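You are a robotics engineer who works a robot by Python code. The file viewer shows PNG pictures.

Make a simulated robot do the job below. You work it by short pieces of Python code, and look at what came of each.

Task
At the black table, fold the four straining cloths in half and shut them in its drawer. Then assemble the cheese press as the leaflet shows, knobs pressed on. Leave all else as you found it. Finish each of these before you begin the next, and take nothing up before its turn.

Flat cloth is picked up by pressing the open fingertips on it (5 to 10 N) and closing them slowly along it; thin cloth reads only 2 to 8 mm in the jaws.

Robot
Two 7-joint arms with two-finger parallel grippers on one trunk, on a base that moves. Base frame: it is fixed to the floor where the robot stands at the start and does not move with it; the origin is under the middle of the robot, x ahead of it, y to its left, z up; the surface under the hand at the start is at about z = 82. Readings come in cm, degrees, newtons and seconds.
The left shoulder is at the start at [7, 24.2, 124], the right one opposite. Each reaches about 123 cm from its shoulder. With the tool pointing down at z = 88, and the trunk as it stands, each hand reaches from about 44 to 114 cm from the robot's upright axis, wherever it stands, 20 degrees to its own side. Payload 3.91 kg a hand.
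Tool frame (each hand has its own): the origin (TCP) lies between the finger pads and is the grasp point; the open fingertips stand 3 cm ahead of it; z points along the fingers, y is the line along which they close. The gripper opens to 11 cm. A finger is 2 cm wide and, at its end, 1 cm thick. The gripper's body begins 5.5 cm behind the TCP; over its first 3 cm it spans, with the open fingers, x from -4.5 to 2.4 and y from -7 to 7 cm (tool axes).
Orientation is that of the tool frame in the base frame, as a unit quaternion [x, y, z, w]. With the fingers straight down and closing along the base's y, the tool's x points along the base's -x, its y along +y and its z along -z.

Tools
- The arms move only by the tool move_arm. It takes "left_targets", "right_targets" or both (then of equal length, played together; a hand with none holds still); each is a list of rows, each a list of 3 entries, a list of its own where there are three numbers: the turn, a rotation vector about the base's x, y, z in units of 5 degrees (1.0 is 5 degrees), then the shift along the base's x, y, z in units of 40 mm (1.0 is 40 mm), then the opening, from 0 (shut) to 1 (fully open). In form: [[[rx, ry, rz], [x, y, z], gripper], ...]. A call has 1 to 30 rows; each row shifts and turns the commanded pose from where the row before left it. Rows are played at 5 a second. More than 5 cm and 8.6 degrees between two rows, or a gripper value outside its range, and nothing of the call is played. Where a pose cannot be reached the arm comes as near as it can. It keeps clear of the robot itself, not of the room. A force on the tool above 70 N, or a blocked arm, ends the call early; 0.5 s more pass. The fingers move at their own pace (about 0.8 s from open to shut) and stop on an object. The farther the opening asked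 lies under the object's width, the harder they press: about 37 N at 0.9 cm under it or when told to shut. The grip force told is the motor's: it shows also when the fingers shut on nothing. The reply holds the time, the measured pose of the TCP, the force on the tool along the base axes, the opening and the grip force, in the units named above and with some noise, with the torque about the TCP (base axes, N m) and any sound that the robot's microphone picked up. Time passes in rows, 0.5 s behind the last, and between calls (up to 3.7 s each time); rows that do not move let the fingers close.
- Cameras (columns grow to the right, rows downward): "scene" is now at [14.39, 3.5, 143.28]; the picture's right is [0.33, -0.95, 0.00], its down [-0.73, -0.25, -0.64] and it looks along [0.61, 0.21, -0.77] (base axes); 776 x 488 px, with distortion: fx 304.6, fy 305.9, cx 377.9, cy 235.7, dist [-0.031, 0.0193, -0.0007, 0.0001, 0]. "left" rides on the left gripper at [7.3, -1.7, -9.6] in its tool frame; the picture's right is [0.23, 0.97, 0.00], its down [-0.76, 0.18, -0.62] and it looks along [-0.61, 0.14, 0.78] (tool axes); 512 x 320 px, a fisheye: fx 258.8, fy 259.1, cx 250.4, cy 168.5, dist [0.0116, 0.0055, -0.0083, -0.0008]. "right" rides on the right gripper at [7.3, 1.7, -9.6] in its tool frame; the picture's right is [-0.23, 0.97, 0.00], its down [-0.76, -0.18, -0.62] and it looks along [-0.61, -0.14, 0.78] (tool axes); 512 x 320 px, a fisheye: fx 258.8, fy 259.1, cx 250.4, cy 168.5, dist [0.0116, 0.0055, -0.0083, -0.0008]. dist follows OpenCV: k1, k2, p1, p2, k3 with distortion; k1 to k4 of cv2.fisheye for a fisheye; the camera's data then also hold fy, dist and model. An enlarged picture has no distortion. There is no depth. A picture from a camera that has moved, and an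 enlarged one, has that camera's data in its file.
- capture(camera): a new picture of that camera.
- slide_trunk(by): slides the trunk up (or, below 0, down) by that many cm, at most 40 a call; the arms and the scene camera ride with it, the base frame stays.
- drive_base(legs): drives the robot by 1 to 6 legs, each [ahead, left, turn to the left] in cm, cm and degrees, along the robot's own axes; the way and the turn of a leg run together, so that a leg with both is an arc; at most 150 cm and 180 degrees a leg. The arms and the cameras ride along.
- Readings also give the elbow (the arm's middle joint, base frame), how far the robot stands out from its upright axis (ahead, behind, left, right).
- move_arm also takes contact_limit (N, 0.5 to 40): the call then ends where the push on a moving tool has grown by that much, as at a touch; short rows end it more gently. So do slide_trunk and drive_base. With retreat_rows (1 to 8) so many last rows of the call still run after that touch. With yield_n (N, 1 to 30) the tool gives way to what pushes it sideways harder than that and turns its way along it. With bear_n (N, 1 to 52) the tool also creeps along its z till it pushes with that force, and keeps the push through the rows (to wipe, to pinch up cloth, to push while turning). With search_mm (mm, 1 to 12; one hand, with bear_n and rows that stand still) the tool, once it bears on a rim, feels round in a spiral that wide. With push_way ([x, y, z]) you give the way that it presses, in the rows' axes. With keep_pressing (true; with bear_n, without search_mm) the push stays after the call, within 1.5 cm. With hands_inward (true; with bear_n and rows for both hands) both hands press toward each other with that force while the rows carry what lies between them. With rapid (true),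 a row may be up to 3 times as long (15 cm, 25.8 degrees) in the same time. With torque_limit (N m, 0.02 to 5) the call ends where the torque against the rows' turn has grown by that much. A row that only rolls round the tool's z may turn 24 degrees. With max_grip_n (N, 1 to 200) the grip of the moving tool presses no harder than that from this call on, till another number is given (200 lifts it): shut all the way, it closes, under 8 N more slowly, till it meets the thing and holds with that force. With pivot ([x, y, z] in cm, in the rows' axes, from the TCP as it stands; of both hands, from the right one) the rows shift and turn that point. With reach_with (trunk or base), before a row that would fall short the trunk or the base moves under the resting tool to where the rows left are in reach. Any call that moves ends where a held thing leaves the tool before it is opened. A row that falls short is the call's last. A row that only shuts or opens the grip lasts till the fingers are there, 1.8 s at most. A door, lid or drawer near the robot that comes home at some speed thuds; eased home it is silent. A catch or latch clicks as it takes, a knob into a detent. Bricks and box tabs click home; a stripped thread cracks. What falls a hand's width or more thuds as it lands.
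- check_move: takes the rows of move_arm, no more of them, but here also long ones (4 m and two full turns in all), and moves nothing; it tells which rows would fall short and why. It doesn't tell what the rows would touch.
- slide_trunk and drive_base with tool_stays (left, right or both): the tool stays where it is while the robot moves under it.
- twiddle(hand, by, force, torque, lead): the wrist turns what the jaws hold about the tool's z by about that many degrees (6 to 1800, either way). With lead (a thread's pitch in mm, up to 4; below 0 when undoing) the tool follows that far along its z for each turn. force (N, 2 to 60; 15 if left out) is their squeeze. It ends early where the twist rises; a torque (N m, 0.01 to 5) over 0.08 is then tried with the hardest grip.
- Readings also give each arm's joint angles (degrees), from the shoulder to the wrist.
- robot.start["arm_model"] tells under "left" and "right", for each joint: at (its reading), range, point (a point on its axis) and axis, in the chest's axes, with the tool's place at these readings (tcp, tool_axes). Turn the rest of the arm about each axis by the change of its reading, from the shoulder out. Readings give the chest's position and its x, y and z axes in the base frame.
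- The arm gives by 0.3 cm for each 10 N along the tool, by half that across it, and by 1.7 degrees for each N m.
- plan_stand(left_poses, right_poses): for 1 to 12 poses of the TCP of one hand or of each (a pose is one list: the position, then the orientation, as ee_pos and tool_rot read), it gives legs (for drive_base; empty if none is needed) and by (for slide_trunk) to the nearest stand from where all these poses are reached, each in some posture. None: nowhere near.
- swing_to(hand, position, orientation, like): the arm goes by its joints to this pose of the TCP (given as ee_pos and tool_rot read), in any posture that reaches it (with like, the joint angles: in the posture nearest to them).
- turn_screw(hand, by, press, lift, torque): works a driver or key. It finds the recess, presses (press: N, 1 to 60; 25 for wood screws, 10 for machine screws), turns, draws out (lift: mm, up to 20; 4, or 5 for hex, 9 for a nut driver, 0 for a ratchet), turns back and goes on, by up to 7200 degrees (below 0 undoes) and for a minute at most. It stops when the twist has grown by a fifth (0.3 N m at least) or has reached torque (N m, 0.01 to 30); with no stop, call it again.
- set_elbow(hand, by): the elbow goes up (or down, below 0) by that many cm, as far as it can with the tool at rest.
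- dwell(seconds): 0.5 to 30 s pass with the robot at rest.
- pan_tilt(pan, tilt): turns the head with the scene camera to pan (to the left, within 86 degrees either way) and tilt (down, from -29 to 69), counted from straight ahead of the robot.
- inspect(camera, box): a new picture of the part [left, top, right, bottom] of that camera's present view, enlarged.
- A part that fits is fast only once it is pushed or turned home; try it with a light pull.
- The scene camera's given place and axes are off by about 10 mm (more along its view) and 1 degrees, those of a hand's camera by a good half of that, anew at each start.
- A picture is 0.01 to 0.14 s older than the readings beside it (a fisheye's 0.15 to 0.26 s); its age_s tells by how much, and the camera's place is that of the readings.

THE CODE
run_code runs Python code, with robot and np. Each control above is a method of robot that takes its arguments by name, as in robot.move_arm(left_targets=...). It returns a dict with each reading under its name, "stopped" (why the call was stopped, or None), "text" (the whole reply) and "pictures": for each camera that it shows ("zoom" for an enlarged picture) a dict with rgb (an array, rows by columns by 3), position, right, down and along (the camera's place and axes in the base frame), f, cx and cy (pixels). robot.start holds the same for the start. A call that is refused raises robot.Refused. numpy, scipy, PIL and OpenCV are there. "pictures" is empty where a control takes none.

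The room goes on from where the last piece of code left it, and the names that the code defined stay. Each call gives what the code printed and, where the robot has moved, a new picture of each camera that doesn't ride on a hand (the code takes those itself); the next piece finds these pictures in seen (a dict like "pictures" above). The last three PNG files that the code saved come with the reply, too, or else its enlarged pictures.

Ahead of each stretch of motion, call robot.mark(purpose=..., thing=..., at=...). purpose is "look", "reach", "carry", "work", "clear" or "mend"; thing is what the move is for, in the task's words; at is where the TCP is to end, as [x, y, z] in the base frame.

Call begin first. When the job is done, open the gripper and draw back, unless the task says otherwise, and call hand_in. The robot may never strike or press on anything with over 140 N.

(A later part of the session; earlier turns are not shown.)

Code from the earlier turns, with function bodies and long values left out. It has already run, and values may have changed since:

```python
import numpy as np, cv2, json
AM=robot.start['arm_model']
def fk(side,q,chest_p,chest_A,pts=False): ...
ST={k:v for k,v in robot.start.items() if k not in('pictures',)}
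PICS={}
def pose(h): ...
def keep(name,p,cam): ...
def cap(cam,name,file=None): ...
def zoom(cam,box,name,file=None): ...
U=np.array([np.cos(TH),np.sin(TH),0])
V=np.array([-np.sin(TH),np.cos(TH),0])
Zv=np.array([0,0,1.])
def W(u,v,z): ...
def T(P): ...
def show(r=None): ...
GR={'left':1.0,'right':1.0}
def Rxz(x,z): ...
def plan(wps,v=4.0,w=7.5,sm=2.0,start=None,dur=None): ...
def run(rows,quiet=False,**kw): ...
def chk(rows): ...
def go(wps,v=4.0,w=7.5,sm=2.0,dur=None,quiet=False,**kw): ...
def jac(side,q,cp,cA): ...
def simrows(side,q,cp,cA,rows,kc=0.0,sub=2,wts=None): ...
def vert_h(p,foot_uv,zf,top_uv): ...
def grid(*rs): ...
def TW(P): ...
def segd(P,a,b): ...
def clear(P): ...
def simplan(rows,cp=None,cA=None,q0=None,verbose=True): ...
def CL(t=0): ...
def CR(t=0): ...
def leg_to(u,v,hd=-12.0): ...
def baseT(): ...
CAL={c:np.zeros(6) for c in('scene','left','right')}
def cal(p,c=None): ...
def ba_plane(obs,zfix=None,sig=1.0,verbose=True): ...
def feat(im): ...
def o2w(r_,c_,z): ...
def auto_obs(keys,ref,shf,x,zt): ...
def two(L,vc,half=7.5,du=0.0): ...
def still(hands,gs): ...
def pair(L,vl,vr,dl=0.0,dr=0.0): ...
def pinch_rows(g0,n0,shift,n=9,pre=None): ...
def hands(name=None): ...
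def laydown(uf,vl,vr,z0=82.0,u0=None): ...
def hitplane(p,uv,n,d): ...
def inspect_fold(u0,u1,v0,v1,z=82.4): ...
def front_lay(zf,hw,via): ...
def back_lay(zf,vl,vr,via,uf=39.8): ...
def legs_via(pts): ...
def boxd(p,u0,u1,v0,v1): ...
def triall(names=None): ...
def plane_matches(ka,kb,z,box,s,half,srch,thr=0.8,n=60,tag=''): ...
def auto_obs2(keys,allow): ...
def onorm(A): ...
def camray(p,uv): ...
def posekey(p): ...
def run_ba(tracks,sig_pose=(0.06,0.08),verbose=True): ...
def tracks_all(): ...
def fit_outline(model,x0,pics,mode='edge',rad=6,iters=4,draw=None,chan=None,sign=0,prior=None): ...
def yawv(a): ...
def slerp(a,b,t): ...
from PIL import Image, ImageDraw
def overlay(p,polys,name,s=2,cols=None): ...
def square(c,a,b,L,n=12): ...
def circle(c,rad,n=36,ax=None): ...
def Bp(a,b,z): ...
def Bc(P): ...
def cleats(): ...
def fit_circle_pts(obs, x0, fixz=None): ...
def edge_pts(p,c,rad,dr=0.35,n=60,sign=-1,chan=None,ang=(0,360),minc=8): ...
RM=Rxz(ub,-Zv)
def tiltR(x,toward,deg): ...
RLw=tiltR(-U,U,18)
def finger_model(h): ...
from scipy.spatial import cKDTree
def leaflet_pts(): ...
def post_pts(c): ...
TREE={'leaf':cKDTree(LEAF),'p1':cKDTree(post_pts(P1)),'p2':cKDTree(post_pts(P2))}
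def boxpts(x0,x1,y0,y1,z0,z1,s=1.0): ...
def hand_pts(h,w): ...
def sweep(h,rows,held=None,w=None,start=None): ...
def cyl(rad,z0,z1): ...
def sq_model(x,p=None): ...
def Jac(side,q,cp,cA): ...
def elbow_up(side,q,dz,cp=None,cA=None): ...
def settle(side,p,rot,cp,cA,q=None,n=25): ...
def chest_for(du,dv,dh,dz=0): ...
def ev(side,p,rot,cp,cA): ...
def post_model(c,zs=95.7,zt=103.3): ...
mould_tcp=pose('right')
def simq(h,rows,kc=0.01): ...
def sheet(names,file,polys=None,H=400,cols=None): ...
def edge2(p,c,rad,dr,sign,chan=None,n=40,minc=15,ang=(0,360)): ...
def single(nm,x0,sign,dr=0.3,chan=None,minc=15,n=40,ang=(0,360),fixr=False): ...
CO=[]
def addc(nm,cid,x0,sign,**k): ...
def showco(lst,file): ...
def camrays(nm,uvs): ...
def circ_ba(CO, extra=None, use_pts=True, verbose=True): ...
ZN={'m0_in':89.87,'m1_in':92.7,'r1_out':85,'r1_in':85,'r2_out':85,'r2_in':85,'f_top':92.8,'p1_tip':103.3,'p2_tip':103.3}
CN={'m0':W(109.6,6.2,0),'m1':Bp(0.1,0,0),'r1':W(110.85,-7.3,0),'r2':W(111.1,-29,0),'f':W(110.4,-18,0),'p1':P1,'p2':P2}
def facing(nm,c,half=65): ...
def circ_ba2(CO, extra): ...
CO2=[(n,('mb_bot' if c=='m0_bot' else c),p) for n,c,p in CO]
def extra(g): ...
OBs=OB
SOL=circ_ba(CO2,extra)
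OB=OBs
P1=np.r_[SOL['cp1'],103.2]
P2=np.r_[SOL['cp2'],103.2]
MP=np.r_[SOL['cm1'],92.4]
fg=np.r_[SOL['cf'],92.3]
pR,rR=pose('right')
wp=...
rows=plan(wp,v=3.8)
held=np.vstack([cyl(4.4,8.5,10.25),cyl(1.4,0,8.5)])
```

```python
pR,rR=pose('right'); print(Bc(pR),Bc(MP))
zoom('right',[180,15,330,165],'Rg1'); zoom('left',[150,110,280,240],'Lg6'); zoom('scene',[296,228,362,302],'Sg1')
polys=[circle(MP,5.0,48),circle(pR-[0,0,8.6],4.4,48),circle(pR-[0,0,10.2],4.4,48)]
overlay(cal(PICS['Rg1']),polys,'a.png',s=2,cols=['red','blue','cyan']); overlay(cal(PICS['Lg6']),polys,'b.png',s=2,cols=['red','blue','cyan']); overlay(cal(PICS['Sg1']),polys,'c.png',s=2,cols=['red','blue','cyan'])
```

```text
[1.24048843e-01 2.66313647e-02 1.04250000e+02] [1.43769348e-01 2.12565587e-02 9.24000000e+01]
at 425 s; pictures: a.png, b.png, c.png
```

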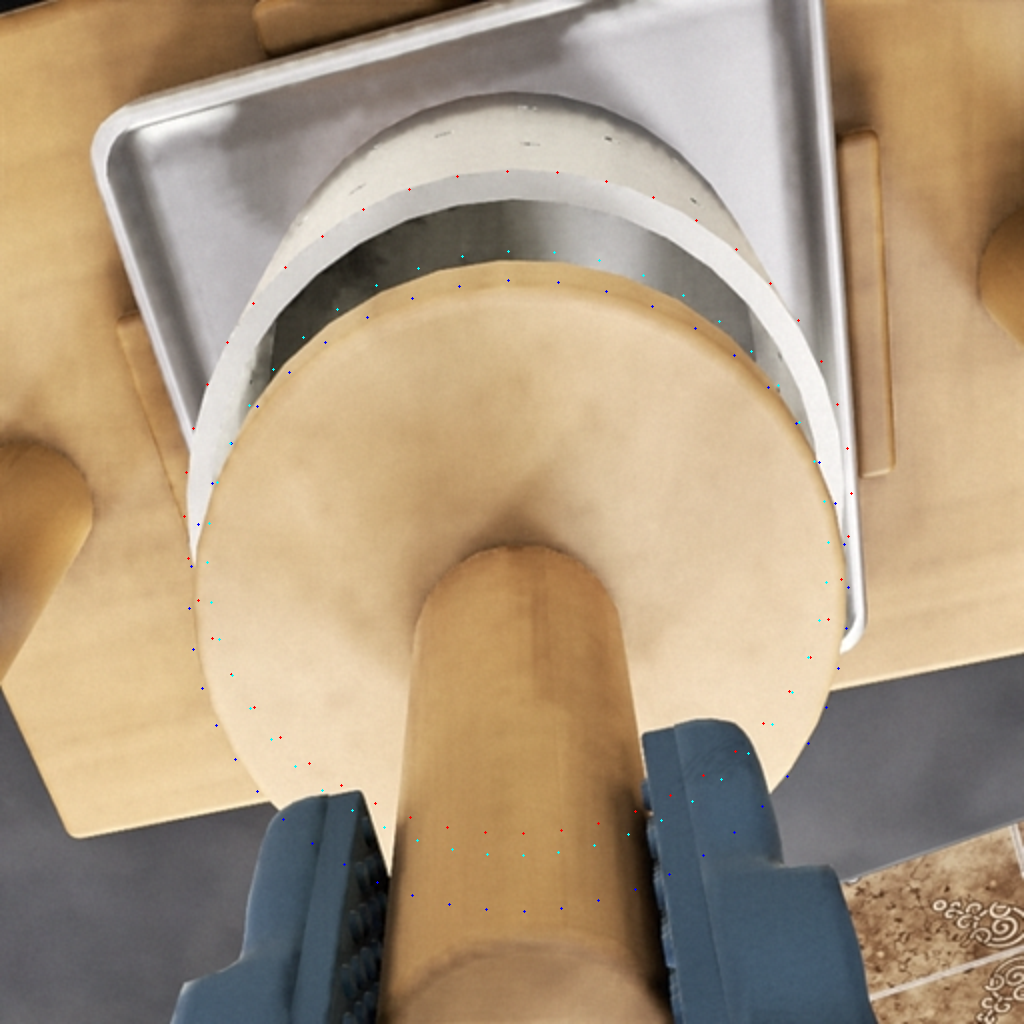

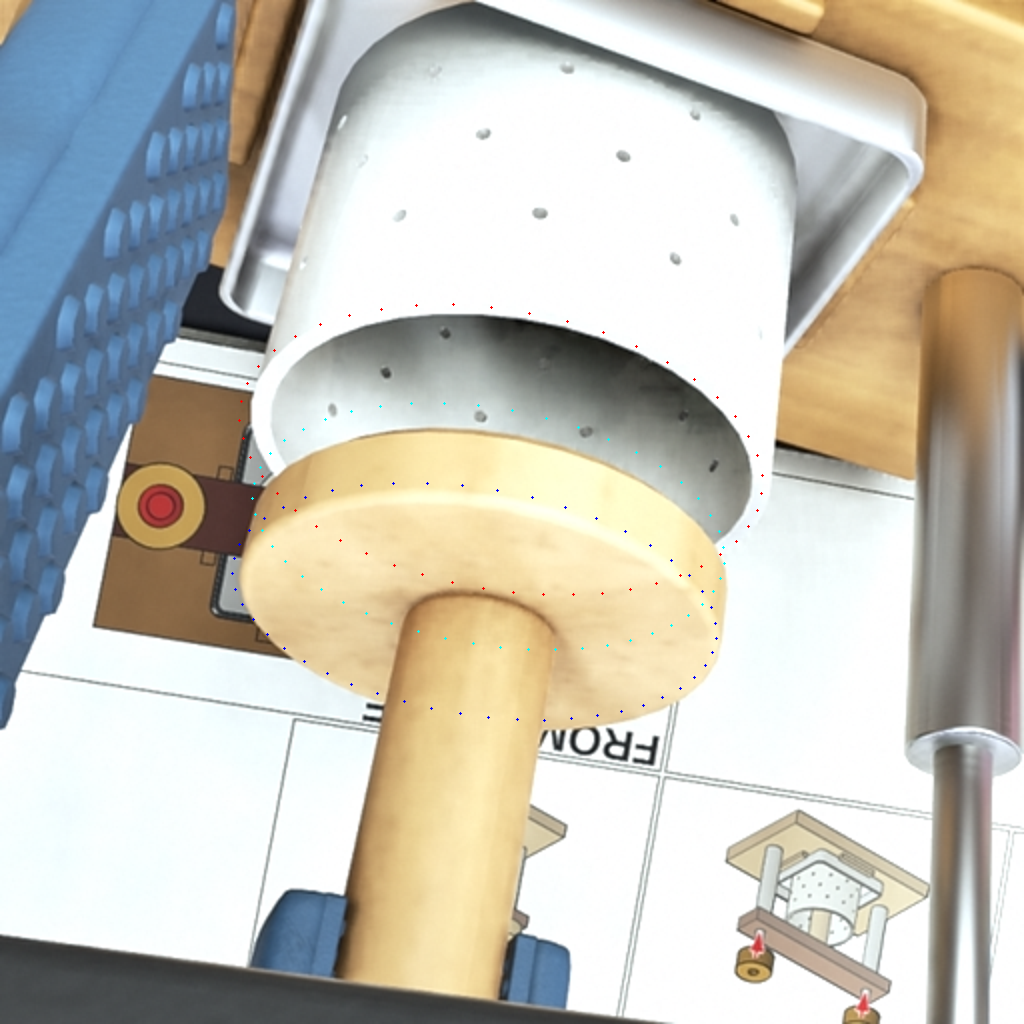

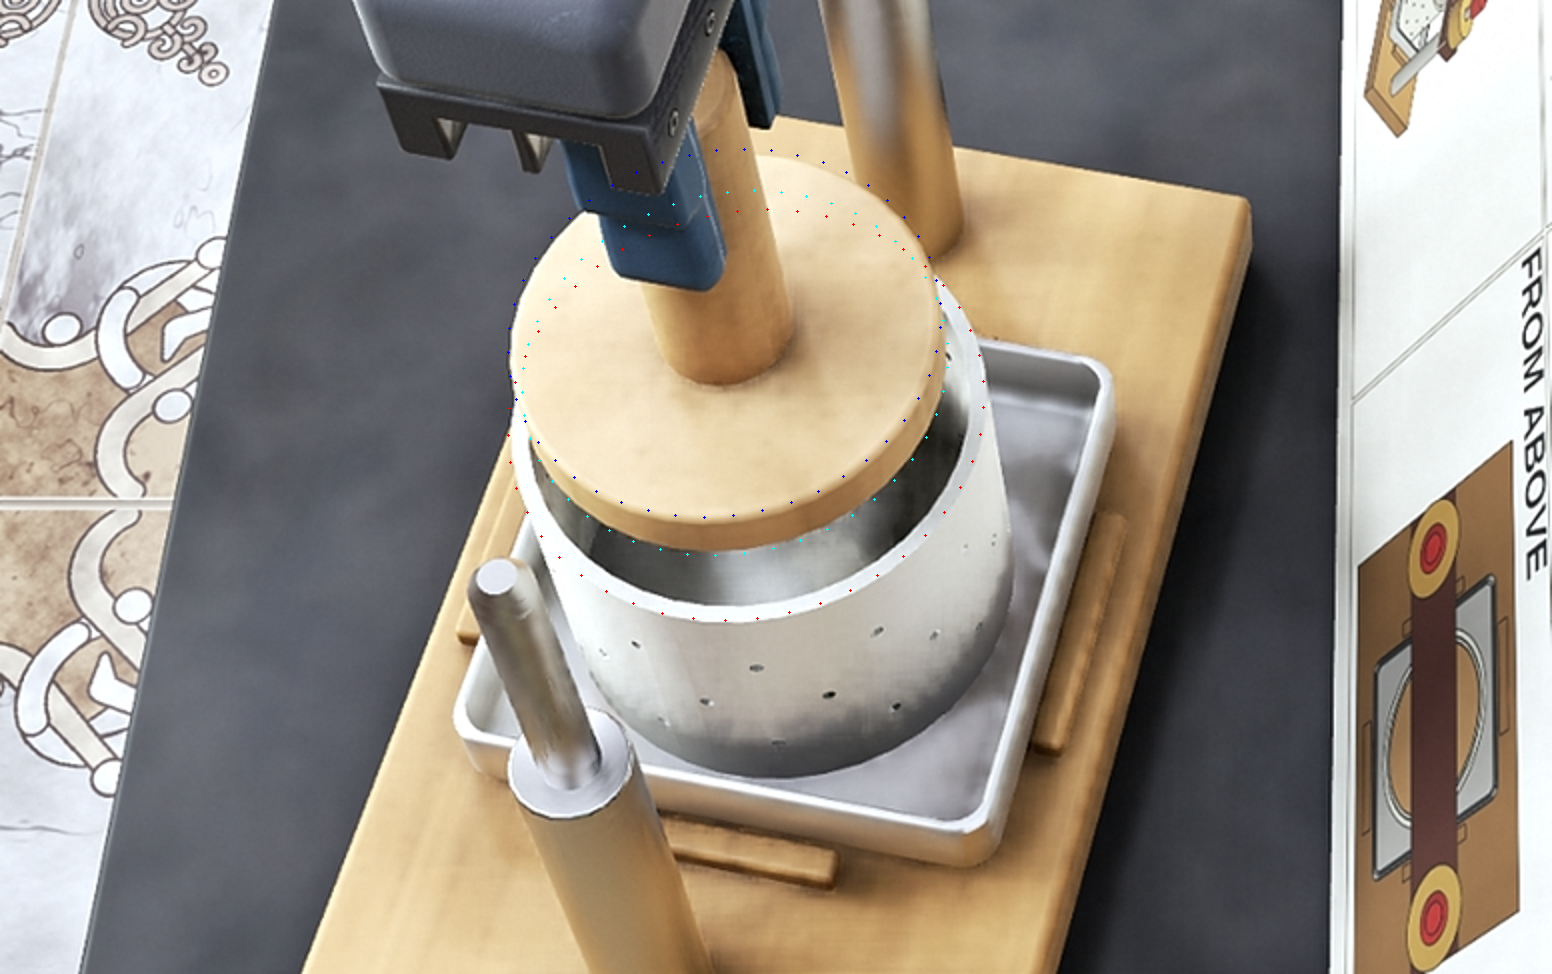

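```python
rows=plan({'right':[(np.r_[MP[:2],94.9],RM,0.1)]},v=0.55,sm=0.5)
r=run(rows,contact_limit=4)
print(Bc(pose('right')[0]),ST['right_moment'])
hands('a.png')
zoom('scene',[285,225,375,315],'Sz1','b.png')
```

```text
STOPPED: stopped in row 18 (right hand): the force on the tool changed by as much as was asked; the commanded pose now lies on the row's line, as far along as the tool got
left T [ 48.05 -11.04 105.91] F(T) [-0.3  0.3  1. ] w 9.8 gf 0.1 elbowT [  9. -48. 136.] q [55, 72, -76, 120, 84, -66, -46]
right T [ 70.43 -13.87  95.56] F(T) [0.1 0.2 0.3] w 2.71 gf 29.2 elbowT [118. -12. 132.] q [76, 14, -110, 106, 69, -72, 19]
  | right joints allow a turn about the tool's z of: [190.0, -190.0]
  | stopped in row 18 (right hand): the force on the tool changed by as much as was asked; the commanded pose now lies on the row's line, as far along as the tool got
[1.16041863e-01 4.49586193e-02 9.55600000e+01] [-0.06, -0.03, 0.01]
at 430 s; pictures: scene, a.png, b.png
```

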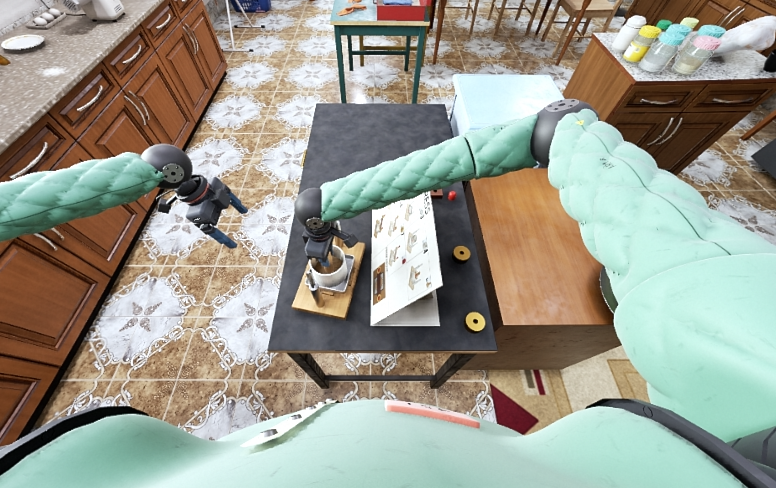

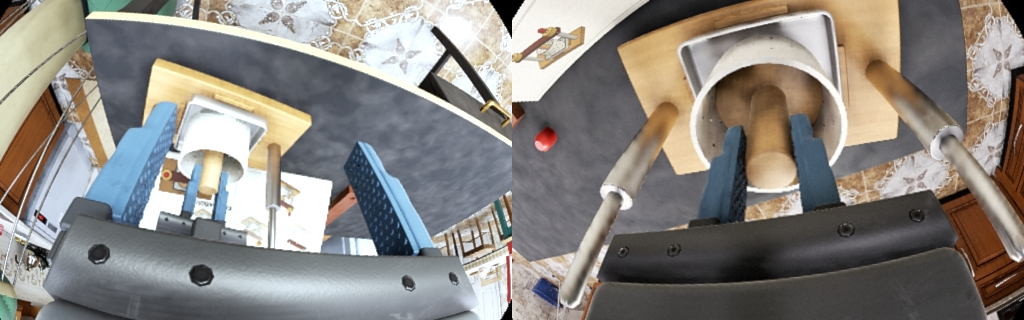

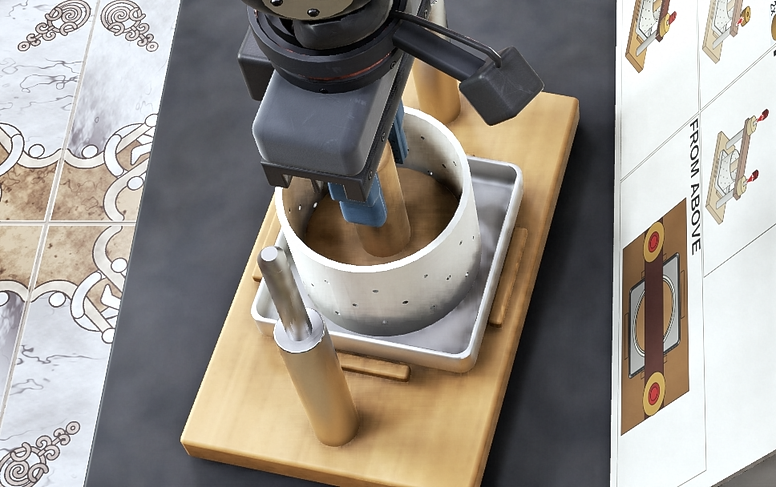

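```python
p,rr=mould_tcp
def tp(P): return p+rr.apply(np.array(P,float))
ln=lambda a,b,n=15: np.linspace(a,b,n)
polys=[tp(ln([-2.2,-6,-5.5],[-2.2,-6,-12])),tp(ln([-2.2,6,-5.5],[-2.2,6,-12])),tp(ln([-2.2,-7,-5.5],[-2.2,-7,-12])),tp(ln([-2.2,7,-5.5],[-2.2,7,-12])),tp(ln([-2.2,-7,-5.5],[-2.2,7,-5.5]))]
overlay(cal(PICS['Lq1']),polys,'a.png',s=2,cols=['red','red','lime','lime','yellow'])
cap('scene','S11')
o=fk('right',ST['right_joint angles'],np.array(ST['chest position']),np.array(ST['chest axes']),pts=True); P=o[2]
ps=cal(PICS['S11']); C=np.array(ps['position']); print(T(C))
out=[]
for rad in (3.5,5):
    L=[]
    for t in np.linspace(0,1,20):
        X=P[5]+(P[4]-P[5])*t; n=np.cross(P[4]-P[5],X-C); n/=np.linalg.norm(n); L+=[X+n*rad,X-n*rad]
    out.append(np.array(L))
overlay(ps,out+[P[3:7]],'b.png',s=2,cols=['red','blue','yellow'])
zoom('scene',[365,175,465,210],'Sbar','c.png')
```

```text
[ 83.90053651 -56.76058843 166.06739488]
at 430 s; pictures: a.png, b.png, c.png
```

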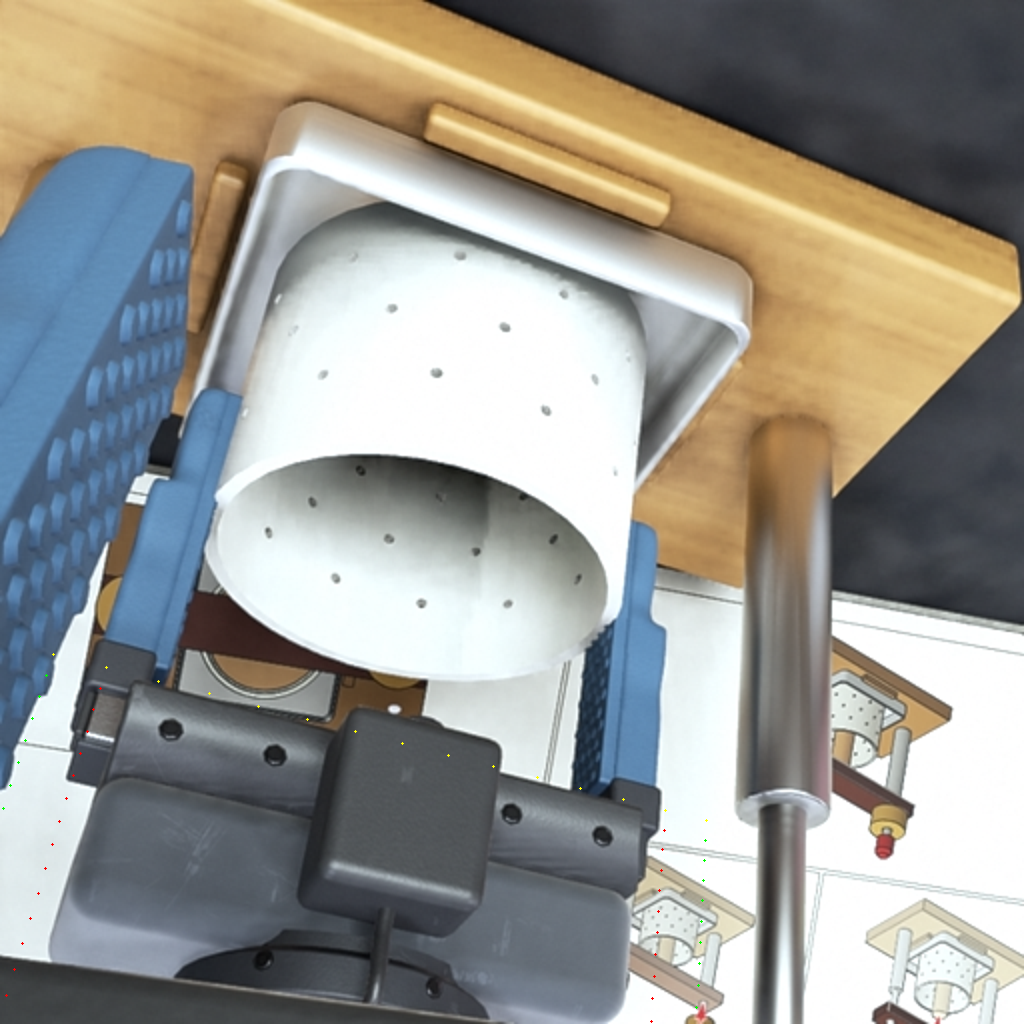

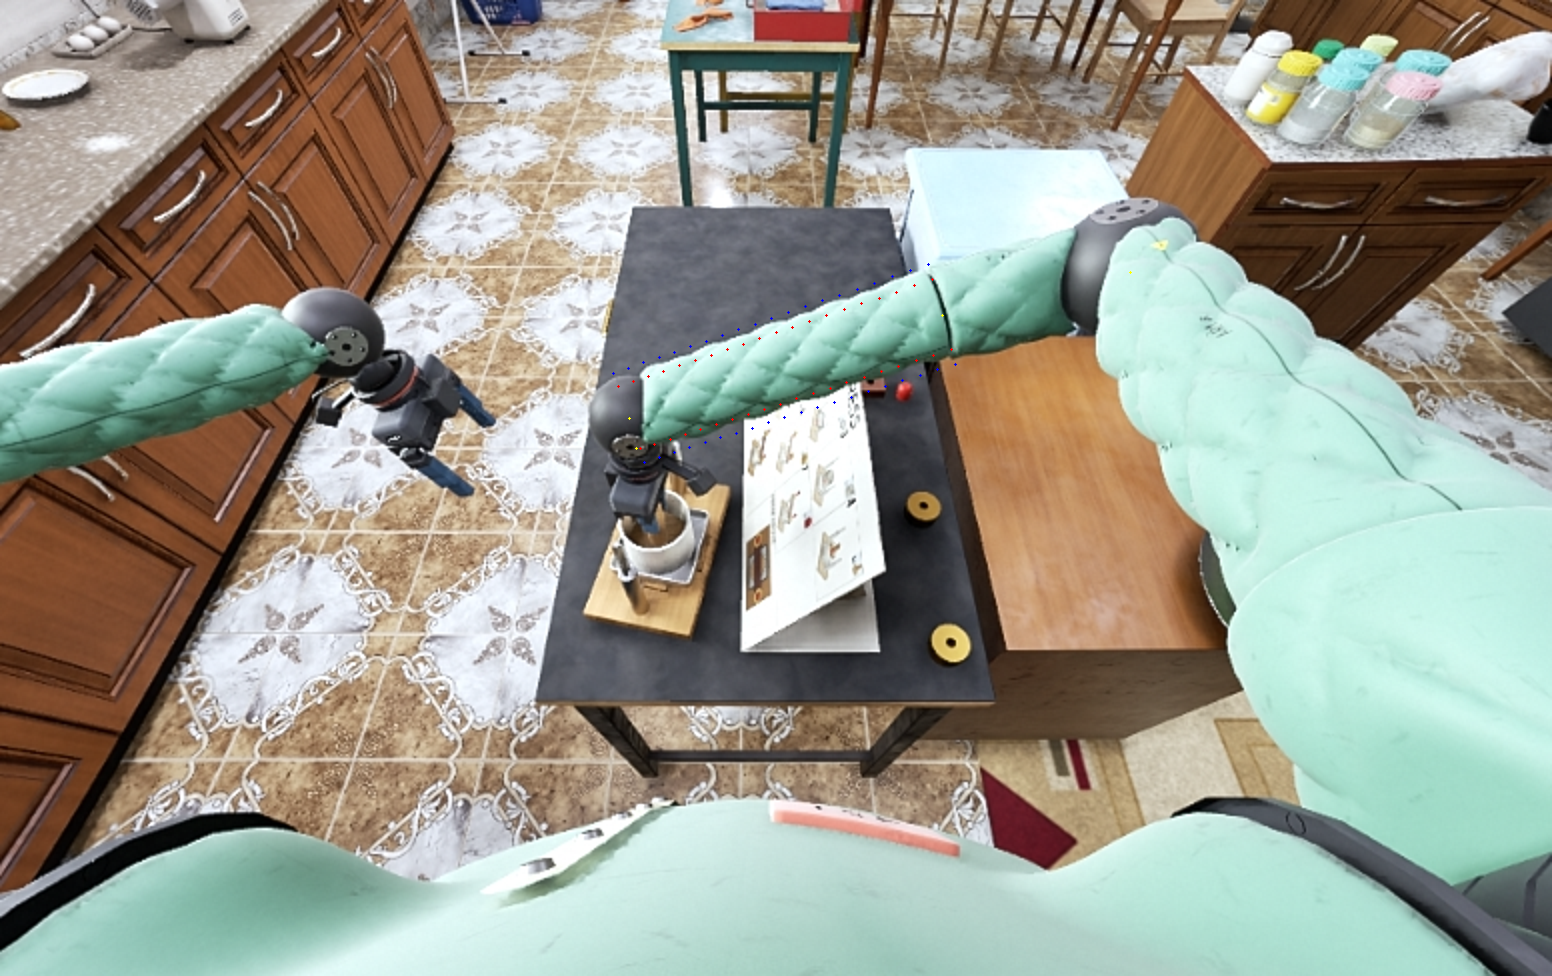

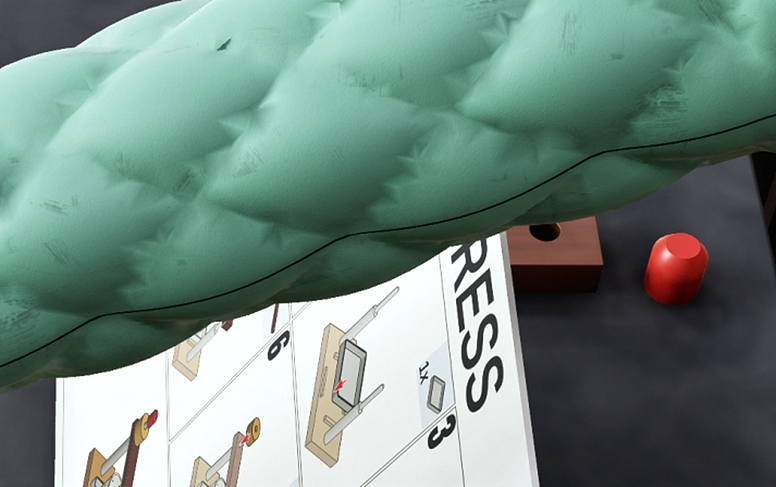

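```python
RED=(0.8,0.1,0.1)
BH=[]
for nm in ('Rm2','Rf4','Sm2','Rm'):
    pts,x,e=single(nm,[105.9,19.9,83.65,0.7],1,dr=0.5,chan=RED,n=20,minc=10); print('barR',nm,None if pts is None else len(pts),x.round(2),round(e,3))
    if pts is not None: BH.append((nm,'bR',pts))
for nm in ('St','Lt','Sp0','Lg2','Rp0'):
    try:
        pts,x,e=single(nm,[85.85,20.0,83.65,0.7],1,dr=0.5,chan=RED,n=20,minc=10); print('barL',nm,None if pts is None else len(pts),x.round(2),round(e,3))
        if pts is not None: BH.append((nm,'bL',pts))
    except Exception as ex: print(nm,ex)
showco(BH,'c.png')
def barpts(c,a,L=25,w=4,z=83.65):
    b=np.cross(Zv,a); t=np.linspace(-1,1,25)[:,None]; c=np.r_[c[:2],z]
    return np.vstack([c+a*t*L/2+b*w/2,c+a*t*L/2-b*w/2,c+b*t[::6]*w/2+a*L/2,c+b*t[::6]*w/2-a*L/2])
edge=np.array([W(83+14.6*t,12.7,82.1+26.2*t) for t in np.linspace(0,1,20)]+[W(97.6,v,108.3) for v in np.linspace(-29.5,12.7,20)])
overlay(cal(PICS['Rm2']),[barpts(W(95.9,19.95,0),U)],'a.png',s=2)
overlay(cal(PICS['St3']),[edge,barpts(W(95.9,19.95,0),U)],'/tmp/x.png',s=1) if False else None
p=cal(PICS['Sf0']); im=p['rgb']; q=dict(p)
overlay(p,[edge,barpts(W(95.9,19.95,0),U)],'/tmp/x.png',s=4); Image.open('/tmp/x.png').crop((340*4,135*4,480*4,340*4)).resize((840,1230)).save('b.png')
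import os; os.remove('/tmp/x.png')
```

```text
barR Rm2 20 [105.95  19.92  83.65   0.73] 0.015
barR Rf4 20 [105.83  20.2   83.65   0.73] 0.017
barR Sm2 13 [106.04  19.95  83.65   0.72] 0.007
barR Rm 19 [105.67  20.03  83.65   0.72] 0.022
barL St 20 [85.86 20.04 83.65  0.72] 0.02
barL Lt 14 [85.92 19.98 83.65  0.7 ] 0.02
barL Sp0 None [85.85 20.   83.65  0.7 ] 9
barL Lg2 None [85.85 20.   83.65  0.7 ] 9
barL Rp0 11 [86.02 19.64 83.65  0.57] 0.013
at 430 s; pictures: c.png, a.png, b.png
```

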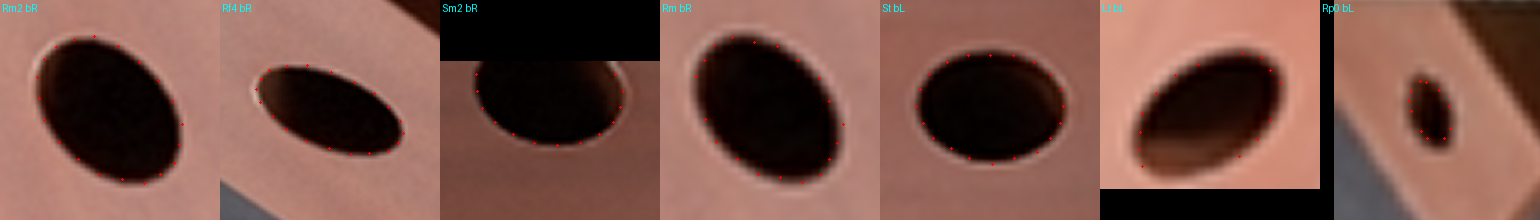

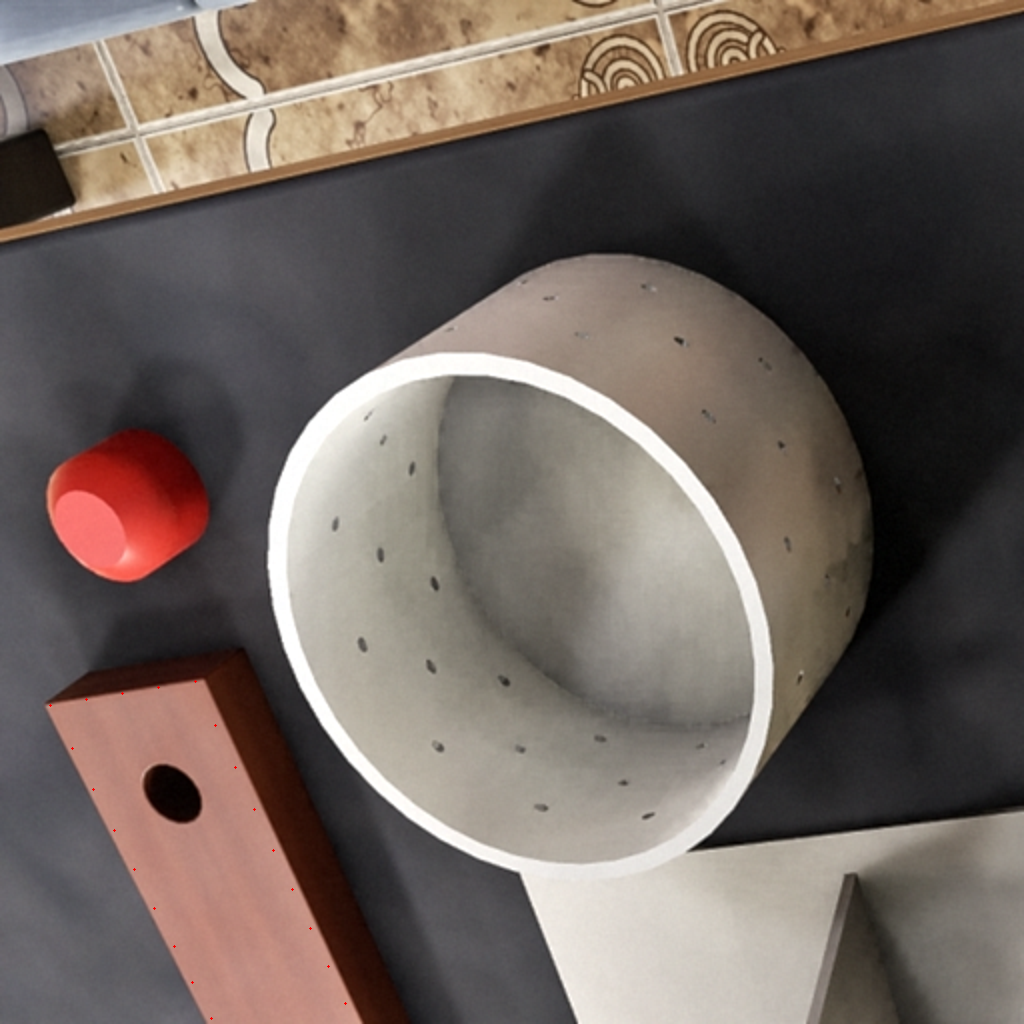

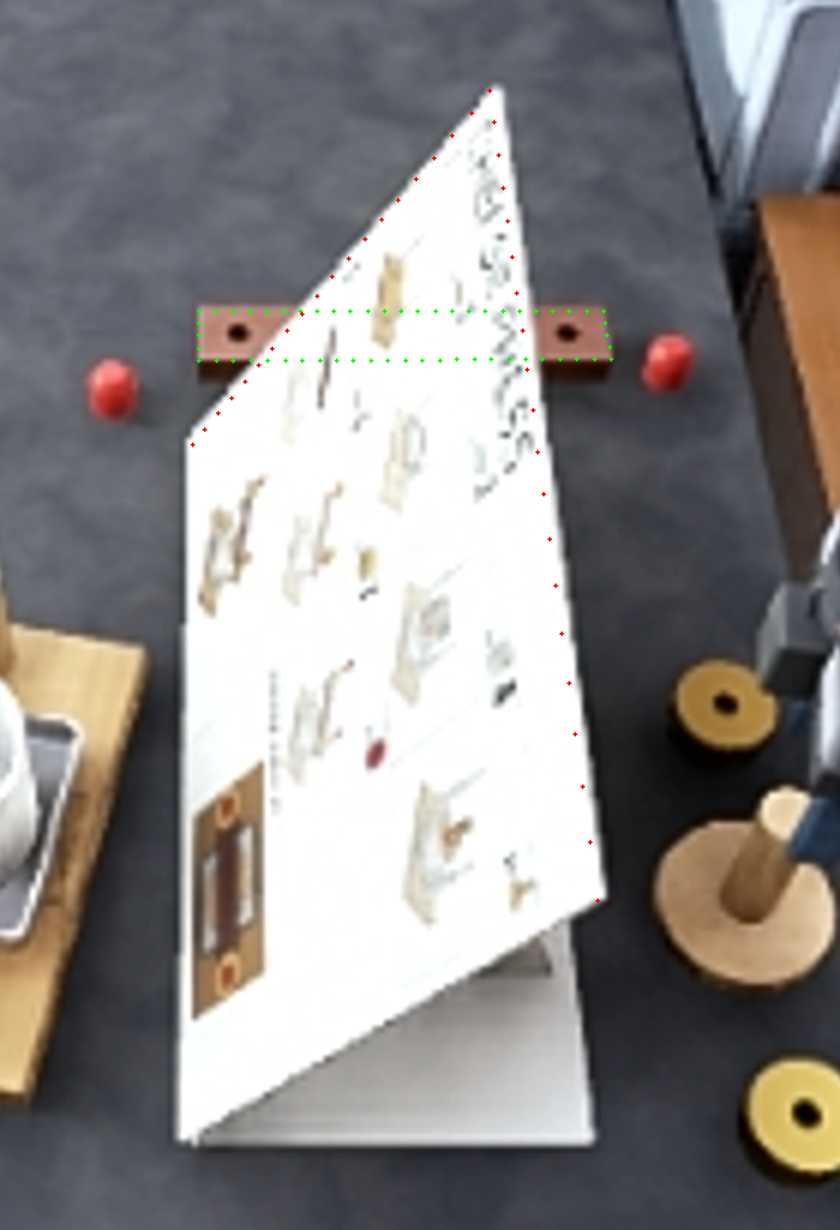

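```python
LEAF=np.array([W(83+15.0*t,v,82.1+26.3*t) for t in np.linspace(0,1,40) for v in np.linspace(-29.5,13.0,60)])
TREE['leaf']=cKDTree(LEAF)
def hand_pts(h,w):
    sy=-1 if h=='left' else 1; hw=max(5.8,w/2+1.5)
    return {'fing':np.vstack([boxpts(-1,1,w/2,w/2+1.4,-5.5,3),boxpts(-1,1,-w/2-1.4,-w/2,-5.5,3)]),
      'body':np.vstack([boxpts(-2.4,2.4,-hw,hw,-12,-5.5),boxpts(-4.6,-2.4,-2,2,-10.5,-5.5)]),'cam':boxpts(2.4,10,sy*1.7-2.2,sy*1.7+2.2,-14,-7.8),'neck':boxpts(-3.5,3.5,-3.5,3.5,-16,-11,1.4)}
def armclear(P):
    out={}
    segs=[(P[5],P[5],4.8,'ball'),(P[4],P[5],4.4,'fore'),(P[3],P[4],5.5,'fore2'),(P[2],P[3],7.5,'upper')]
    for a,b,rad,nm in segs:
        X=np.linspace(a,b,20)
        for on,tr in TREE.items(): out[(nm,on)]=tr.query(X)[0].min()-rad
    return out
def simall(h,rows,q0=None,cp=None,cA=None,kc=0.0,lim=7):
    cp=np.array(ST['chest position']) if cp is None else cp; cA=np.array(ST['chest axes']) if cA is None else cA
    q0=np.array(ST[h+'_joint angles'],float) if q0 is None else q0
    o=simrows(h,q0,cp,cA,rows[h],kc=kc); Q=np.array([x[0] for x in o]); rg=np.array(AM[h]['range']); best={}
    for i,x in enumerate(o):
        for k,d in armclear(x[1]).items():
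            if d<best.get(k,(lim,0))[0]: best[k]=(round(float(d),1),i)
    print(h,len(o),'elbow',T(o[-1][1][3]).round(),best,'marg',np.minimum(Q-rg[:,0],rg[:,1]-Q).min(0).round(),'q',Q[-1].round())
    return Q[-1]
GR['right']=0.5
def right_opt(u,lean,dv):
    RB=tiltR(U,-U,lean); g=W(u,20.0+dv,85.25)
    wp={'right':[(np.r_[MP[:2],103],RM,0.5),(W(79,-6,112),RM,0.6),(W(90,10,116),slerp(RM,RB,0.6),0.7),(W(u+1,21.5+dv,112),RB,0.7),(g+RB.apply([0,0,-12])+V*1.0,RB,0.7),(g,RB,0.7)]}
    rows=plan(wp,v=3.8); print('RIGHT',u,lean,dv); q=simall('right',rows); sweep('right',rows); return rows
for a in ((99.2,0,0),(100,0,1),(99.2,10,0),(96,15,0),(96,20,0)): rows=right_opt(*a)
def left_opt(u,lean,dv,dz):
    RB=tiltR(-U,U,lean); g=W(u,20.0+dv,85.25)
    wp={'left':[(W(58,8,106),RLw,0.7),(W(u-8,21+dv,98),RB,0.7),(g+RB.apply([0,0,-6]),RB,0.7),(g,RB,0.7)]}
    rows=plan(wp,v=3.8); print('LEFT',u,lean,dv,dz); cp=np.array(ST['chest position'])+[0,0,dz]
    q0=settle_q('left',cp); q=simall('left',rows,q0=q0,cp=cp); sweep('left',rows); return rows
def settle_q(h,cp):
    cpa=np.array(ST['chest position']); cA=np.array(ST['chest axes']); d=cpa-cp
    o=simrows(h,np.array(ST[h+'_joint angles'],float),cpa,cA,[[[0,0,0],list(d/40),1]]*10,kc=0); return o[-1][0]
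for a in ((92.6,0,0,-12),(92.6,10,0,-8),(96,15,0,-12)): left_opt(*a)
```

```text
RIGHT 99.2 0 0
right 25 elbow [127. -15. 129.] {('ball', 'leaf'): (1.9, 22), ('fore', 'leaf'): (1.2, 23)} marg [ 80.  38.  37.  33.  74.  37. 125.] q [  71.   24. -105.   63.   84.  -61.  -47.]
right {('body', 'p1'): (3.7, 0), ('body', 'p2'): (3.6, 1), ('fing', 'p1'): (2.2, 4), ('fing', 'leaf'): (1.7, 15), ('body', 'leaf'): (2.0, 21), ('neck', 'leaf'): (3.7, 23)}
RIGHT 100 0 1
right 25 elbow [126. -15. 129.] {('ball', 'leaf'): (3.1, 22), ('fore', 'leaf'): (2.3, 24)} marg [ 80.  38.  37.  33.  74.  37. 123.] q [  71.   24. -105.   61.   85.  -61.  -49.]
right {('body', 'p1'): (3.7, 0), ('body', 'p2'): (3.6, 1), ('fing', 'p1'): (2.2, 4), ('fing', 'leaf'): (1.9, 15), ('body', 'leaf'): (3.0, 21)}
RIGHT 99.2 10 0
right 25 elbow [129. -17. 127.] {('ball', 'leaf'): (3.8, 22), ('fore', 'leaf'): (3.8, 23)} marg [ 82.  38.  37.  33.  70.  38. 118.] q [  69.   27. -101.   63.   90.  -57.  -54.]
right {('body', 'p1'): (3.7, 0), ('body', 'p2'): (3.6, 1), ('fing', 'p1'): (2.2, 4), ('fing', 'leaf'): (1.6, 15), ('body', 'leaf'): (2.9, 18), ('neck', 'leaf'): (4.4, 22)}
RIGHT 96 15 0
right 24 elbow [128. -17. 126.] {('ball', 'leaf'): (3.1, 22), ('fore', 'leaf'): (2.7, 22)} marg [ 82.  38.  37.  33.  68.  38. 116.] q [ 67.  26. -98.  62.  93. -55. -56.]
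right {('body', 'p1'): (3.7, 0), ('body', 'p2'): (3.6, 1), ('fing', 'p1'): (2.1, 4), ('fing', 'leaf'): (2.3, 15), ('body', 'leaf'): (2.4, 19), ('neck', 'leaf'): (4.0, 21)}
RIGHT 96 20 0
right 25 elbow [129. -18. 125.] {('ball', 'leaf'): (4.2, 23), ('fore', 'leaf'): (4.1, 24)} marg [ 83.  38.  37.  33.  65.  38. 112.] q [ 66.  27. -96.  62.  97. -53. -60.]
right {('body', 'p1'): (3.7, 0), ('body', 'p2'): (3.6, 1), ('fing', 'p1'): (2.2, 4), ('fing', 'leaf'): (2.6, 16), ('body', 'leaf'): (2.5, 18)}
LEFT 92.6 0 0 -12
left 21 elbow [ 56. -13. 115.] {('ball', 'leaf'): (2.0, 20), ('fore', 'leaf'): (2.1, 20), ('fore', 'p1'): (4.6, 20), ('fore2', 'p1'): (4.5, 20)} marg [ 96.  30.  61.  21.  72.  28. 128.] q [ 69.   7. -86.  60.  71. -80. -37.]
left {('fing', 'leaf'): (1.9, 18), ('body', 'leaf'): (1.2, 18), ('neck', 'leaf'): (3.5, 18), ('cam', 'leaf'): (3.1, 19)}
LEFT 92.6 10 0 -8
left 20 elbow [ 55. -15. 115.] {('ball', 'leaf'): (3.4, 19), ('fore', 'leaf'): (3.8, 19), ('fore', 'p1'): (4.8, 19), ('fore2', 'p1'): (5.8, 19)} marg [100.  32.  64.  22.  75.  36. 127.] q [ 65.   9. -83.  59.  73. -72. -42.]
left {('fing', 'leaf'): (1.8, 17), ('body', 'leaf'): (1.2, 17), ('neck', 'leaf'): (3.5, 17), ('cam', 'leaf'): (3.1, 19)}
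LEFT 96 15 0 -12
left 21 elbow [ 55. -14. 112.] {('ball', 'leaf'): (2.4, 20), ('fore', 'leaf'): (2.7, 20), ('fore', 'p1'): (3.3, 20), ('fore2', 'p1'): (3.6, 20)} marg [ 99.  31.  66.  21.  72.  34. 128.] q [ 66.   8. -81.  60.  76. -71. -41.]
left {('fing', 'leaf'): (2.0, 17), ('body', 'leaf'): (1.2, 18), ('neck', 'leaf'): (3.5, 18), ('cam', 'leaf'): (3.1, 18)}
at 430 s; pictures: none, as the robot has not moved
```

```python
RB=tiltR(U,-U,10); bg=W(99.3,20.1,85.35)
wpA={'right':[(np.r_[MP[:2],105.5],RM,0.5),(W(78,-6,113.5),RM,0.6),(W(91,13,116.5),slerp(RM,RB,0.6),0.65),(W(102,21.8,108),RB,0.65),(W(101,21.3,96),RB,0.65),(bg+RB.apply([0,0,-4.5])+V*0.3,RB,0.65)]}
GR['right']=0.5
rowsA=plan(wpA,v=3.8); q1=simall('right',rowsA); sweep('right',rowsA); print(chk(rowsA)['text'])
e=(P1-P2); e[2]=0; print(np.linalg.norm(e)); vp=e/np.linalg.norm(e); up=np.cross(vp,Zv); mid=(P1+P2)/2
RB2=tiltR(vp,-vp,10)
tgt=lambda z: np.r_[(mid+vp*3.4)[:2],z]
wpB={'right':[(W(100,21.3,96),RB,0.1),(W(97,22,106),RB,0.1),(W(86,18,111.5),slerp(RB,RB2,0.12),0.1),(W(76,4,111.5),slerp(RB,RB2,0.65),0.1),(tgt(110),RB2,0.1),(tgt(107.6),RB2,0.1)]}
rowsB=plan(wpB,v=3.6,start={'right':(bg,RB,0.1)}) if False else None
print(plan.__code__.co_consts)
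```

```text
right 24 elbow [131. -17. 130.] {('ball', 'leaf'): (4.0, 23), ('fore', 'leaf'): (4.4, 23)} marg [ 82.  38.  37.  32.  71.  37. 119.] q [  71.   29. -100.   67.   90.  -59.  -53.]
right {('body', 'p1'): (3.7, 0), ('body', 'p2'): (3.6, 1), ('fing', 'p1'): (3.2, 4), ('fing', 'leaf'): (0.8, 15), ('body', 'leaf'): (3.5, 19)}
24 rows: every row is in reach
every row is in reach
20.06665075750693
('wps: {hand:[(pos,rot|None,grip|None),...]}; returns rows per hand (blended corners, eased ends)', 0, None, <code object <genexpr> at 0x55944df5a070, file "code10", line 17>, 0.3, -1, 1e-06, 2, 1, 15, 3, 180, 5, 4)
at 430 s; pictures: scene
```

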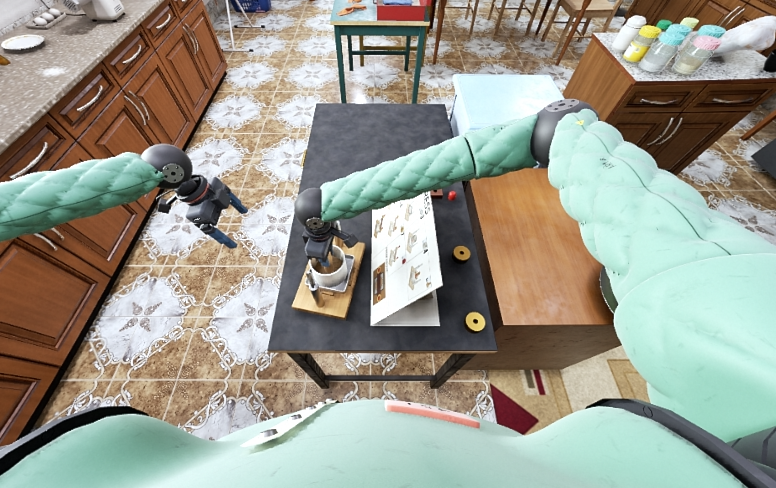

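```python
wpA={'right':[(np.r_[MP[:2],106],RM,0.5),(W(77,-5,113),RM,0.6),(W(88,16,115.5),slerp(RM,RB,0.6),0.65),(W(100,23.5,111),RB,0.65),(W(101.2,21.8,96),RB,0.65),(bg+RB.apply([0,0,-4.5])+V*0.3,RB,0.65)]}
rowsA=plan(wpA,v=3.8); q1=simall('right',rowsA); sweep('right',rowsA); print(chk(rowsA)['text'])
def fake(h,p,rot,q):
    sv={k:ST[k] for k in (h+'_ee_pos',h+'_tool_rot',h+'_joint angles')}
    ST[h+'_ee_pos']=list(p); ST[h+'_tool_rot']=list(rot.as_quat()); ST[h+'_joint angles']=list(q); return sv
barH=RB.inv().apply(np.array([W(95.9+a,20.1+b,z) for a in np.linspace(-12.5,12.5,26) for b in (-2,0,2) for z in (82.05,83.7)])-bg)
sv=fake('right',bg,RB,q1)
try:
    rowsB=plan(wpB,v=3.6); simall('right',rowsB); sweep('right',rowsB,held=barH,w=4)
finally: ST.update(sv)
```

```text
right 25 elbow [131. -17. 130.] {('ball', 'leaf'): (4.0, 24), ('fore', 'leaf'): (4.4, 24)} marg [ 82.  38.  37.  33.  70.  37. 119.] q [ 71.  29. -99.  67.  90. -60. -53.]
right {('body', 'p1'): (3.7, 0), ('body', 'p2'): (3.6, 1), ('fing', 'p1'): (3.1, 4), ('fing', 'leaf'): (3.7, 16), ('body', 'leaf'): (3.9, 22)}
25 rows: every row is in reach
every row is in reach
right 22 elbow [122. -11. 140.] {('ball', 'leaf'): (4.3, 0), ('fore', 'leaf'): (4.7, 0)} marg [84. 42. 48. 36. 69. 36. 92.] q [ 84.  19. -99. 107.  91. -79. -80.]
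right {('body', 'leaf'): (2.7, 4), ('neck', 'leaf'): (4.5, 2), ('held', 'p1'): (1.3, 21), ('held', 'p2'): (1.3, 21)}
at 430 s; pictures: scene
```

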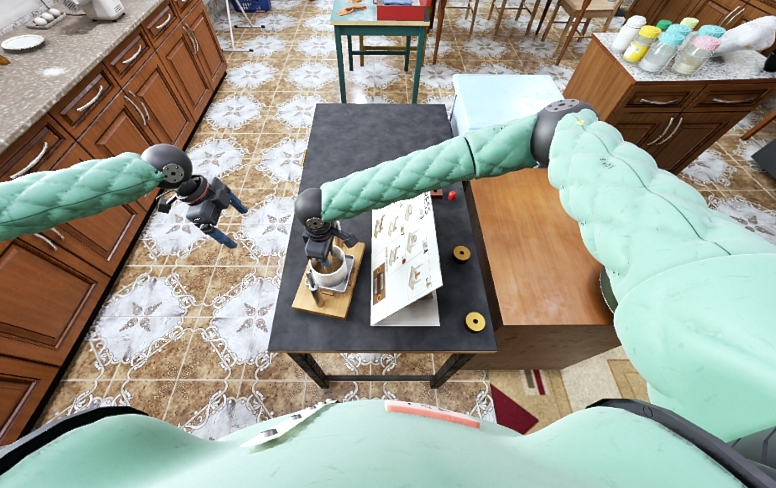

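```python
robot.mark(purpose="clear", thing="follower of the cheese press", at=list(map(float,np.r_[MP[:2],106])))
r=run({'right':[[[0,0,0],[0,0,0],0.5]]},quiet=True); GR['right']=0.5
robot.mark(purpose="reach", thing="bar of the cheese press", at=list(map(float,bg)))
rowsA=plan(wpA,v=3.8)
r=run(rowsA)
```

```text
left T [ 48.07 -11.08 105.97] F(T) [-0.5  0.3  1.1] w 9.8 gf 0.1 elbowT [  9. -48. 136.] q [55, 73, -76, 120, 84, -65, -47]
right T [100.08  20.35  89.84] F(T) [-0.1  0.6  0.6] w 7.0 gf 0.0 elbowT [131. -17. 130.] q [71, 29, -100, 67, 89, -60, -52]
  | right joints allow a turn about the tool's z of: [220.0, -110.0]
at 436 s; pictures: scene
```

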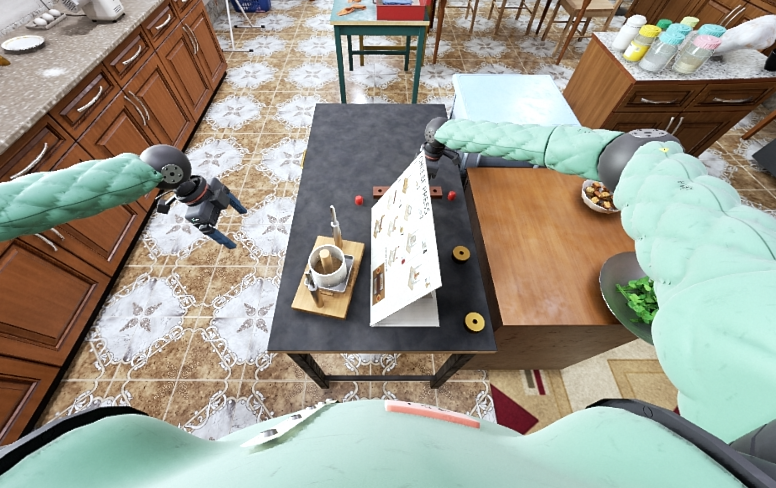

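```python
cap('right','Rb0'); cap('left','Lb0')
overlay(cal(PICS['Rb0']),[barpts(W(95.9,20.0,0),U),circle(W(105.9,20,83.65),0.72,12),finger_model('right')],'a.png',s=2)
zoom('scene',[285,195,375,315],'Sb1','b.png')
zoom('scene',[365,120,475,220],'Sb2','c.png')
```

```text
at 436 s; pictures: a.png, b.png, c.png
```

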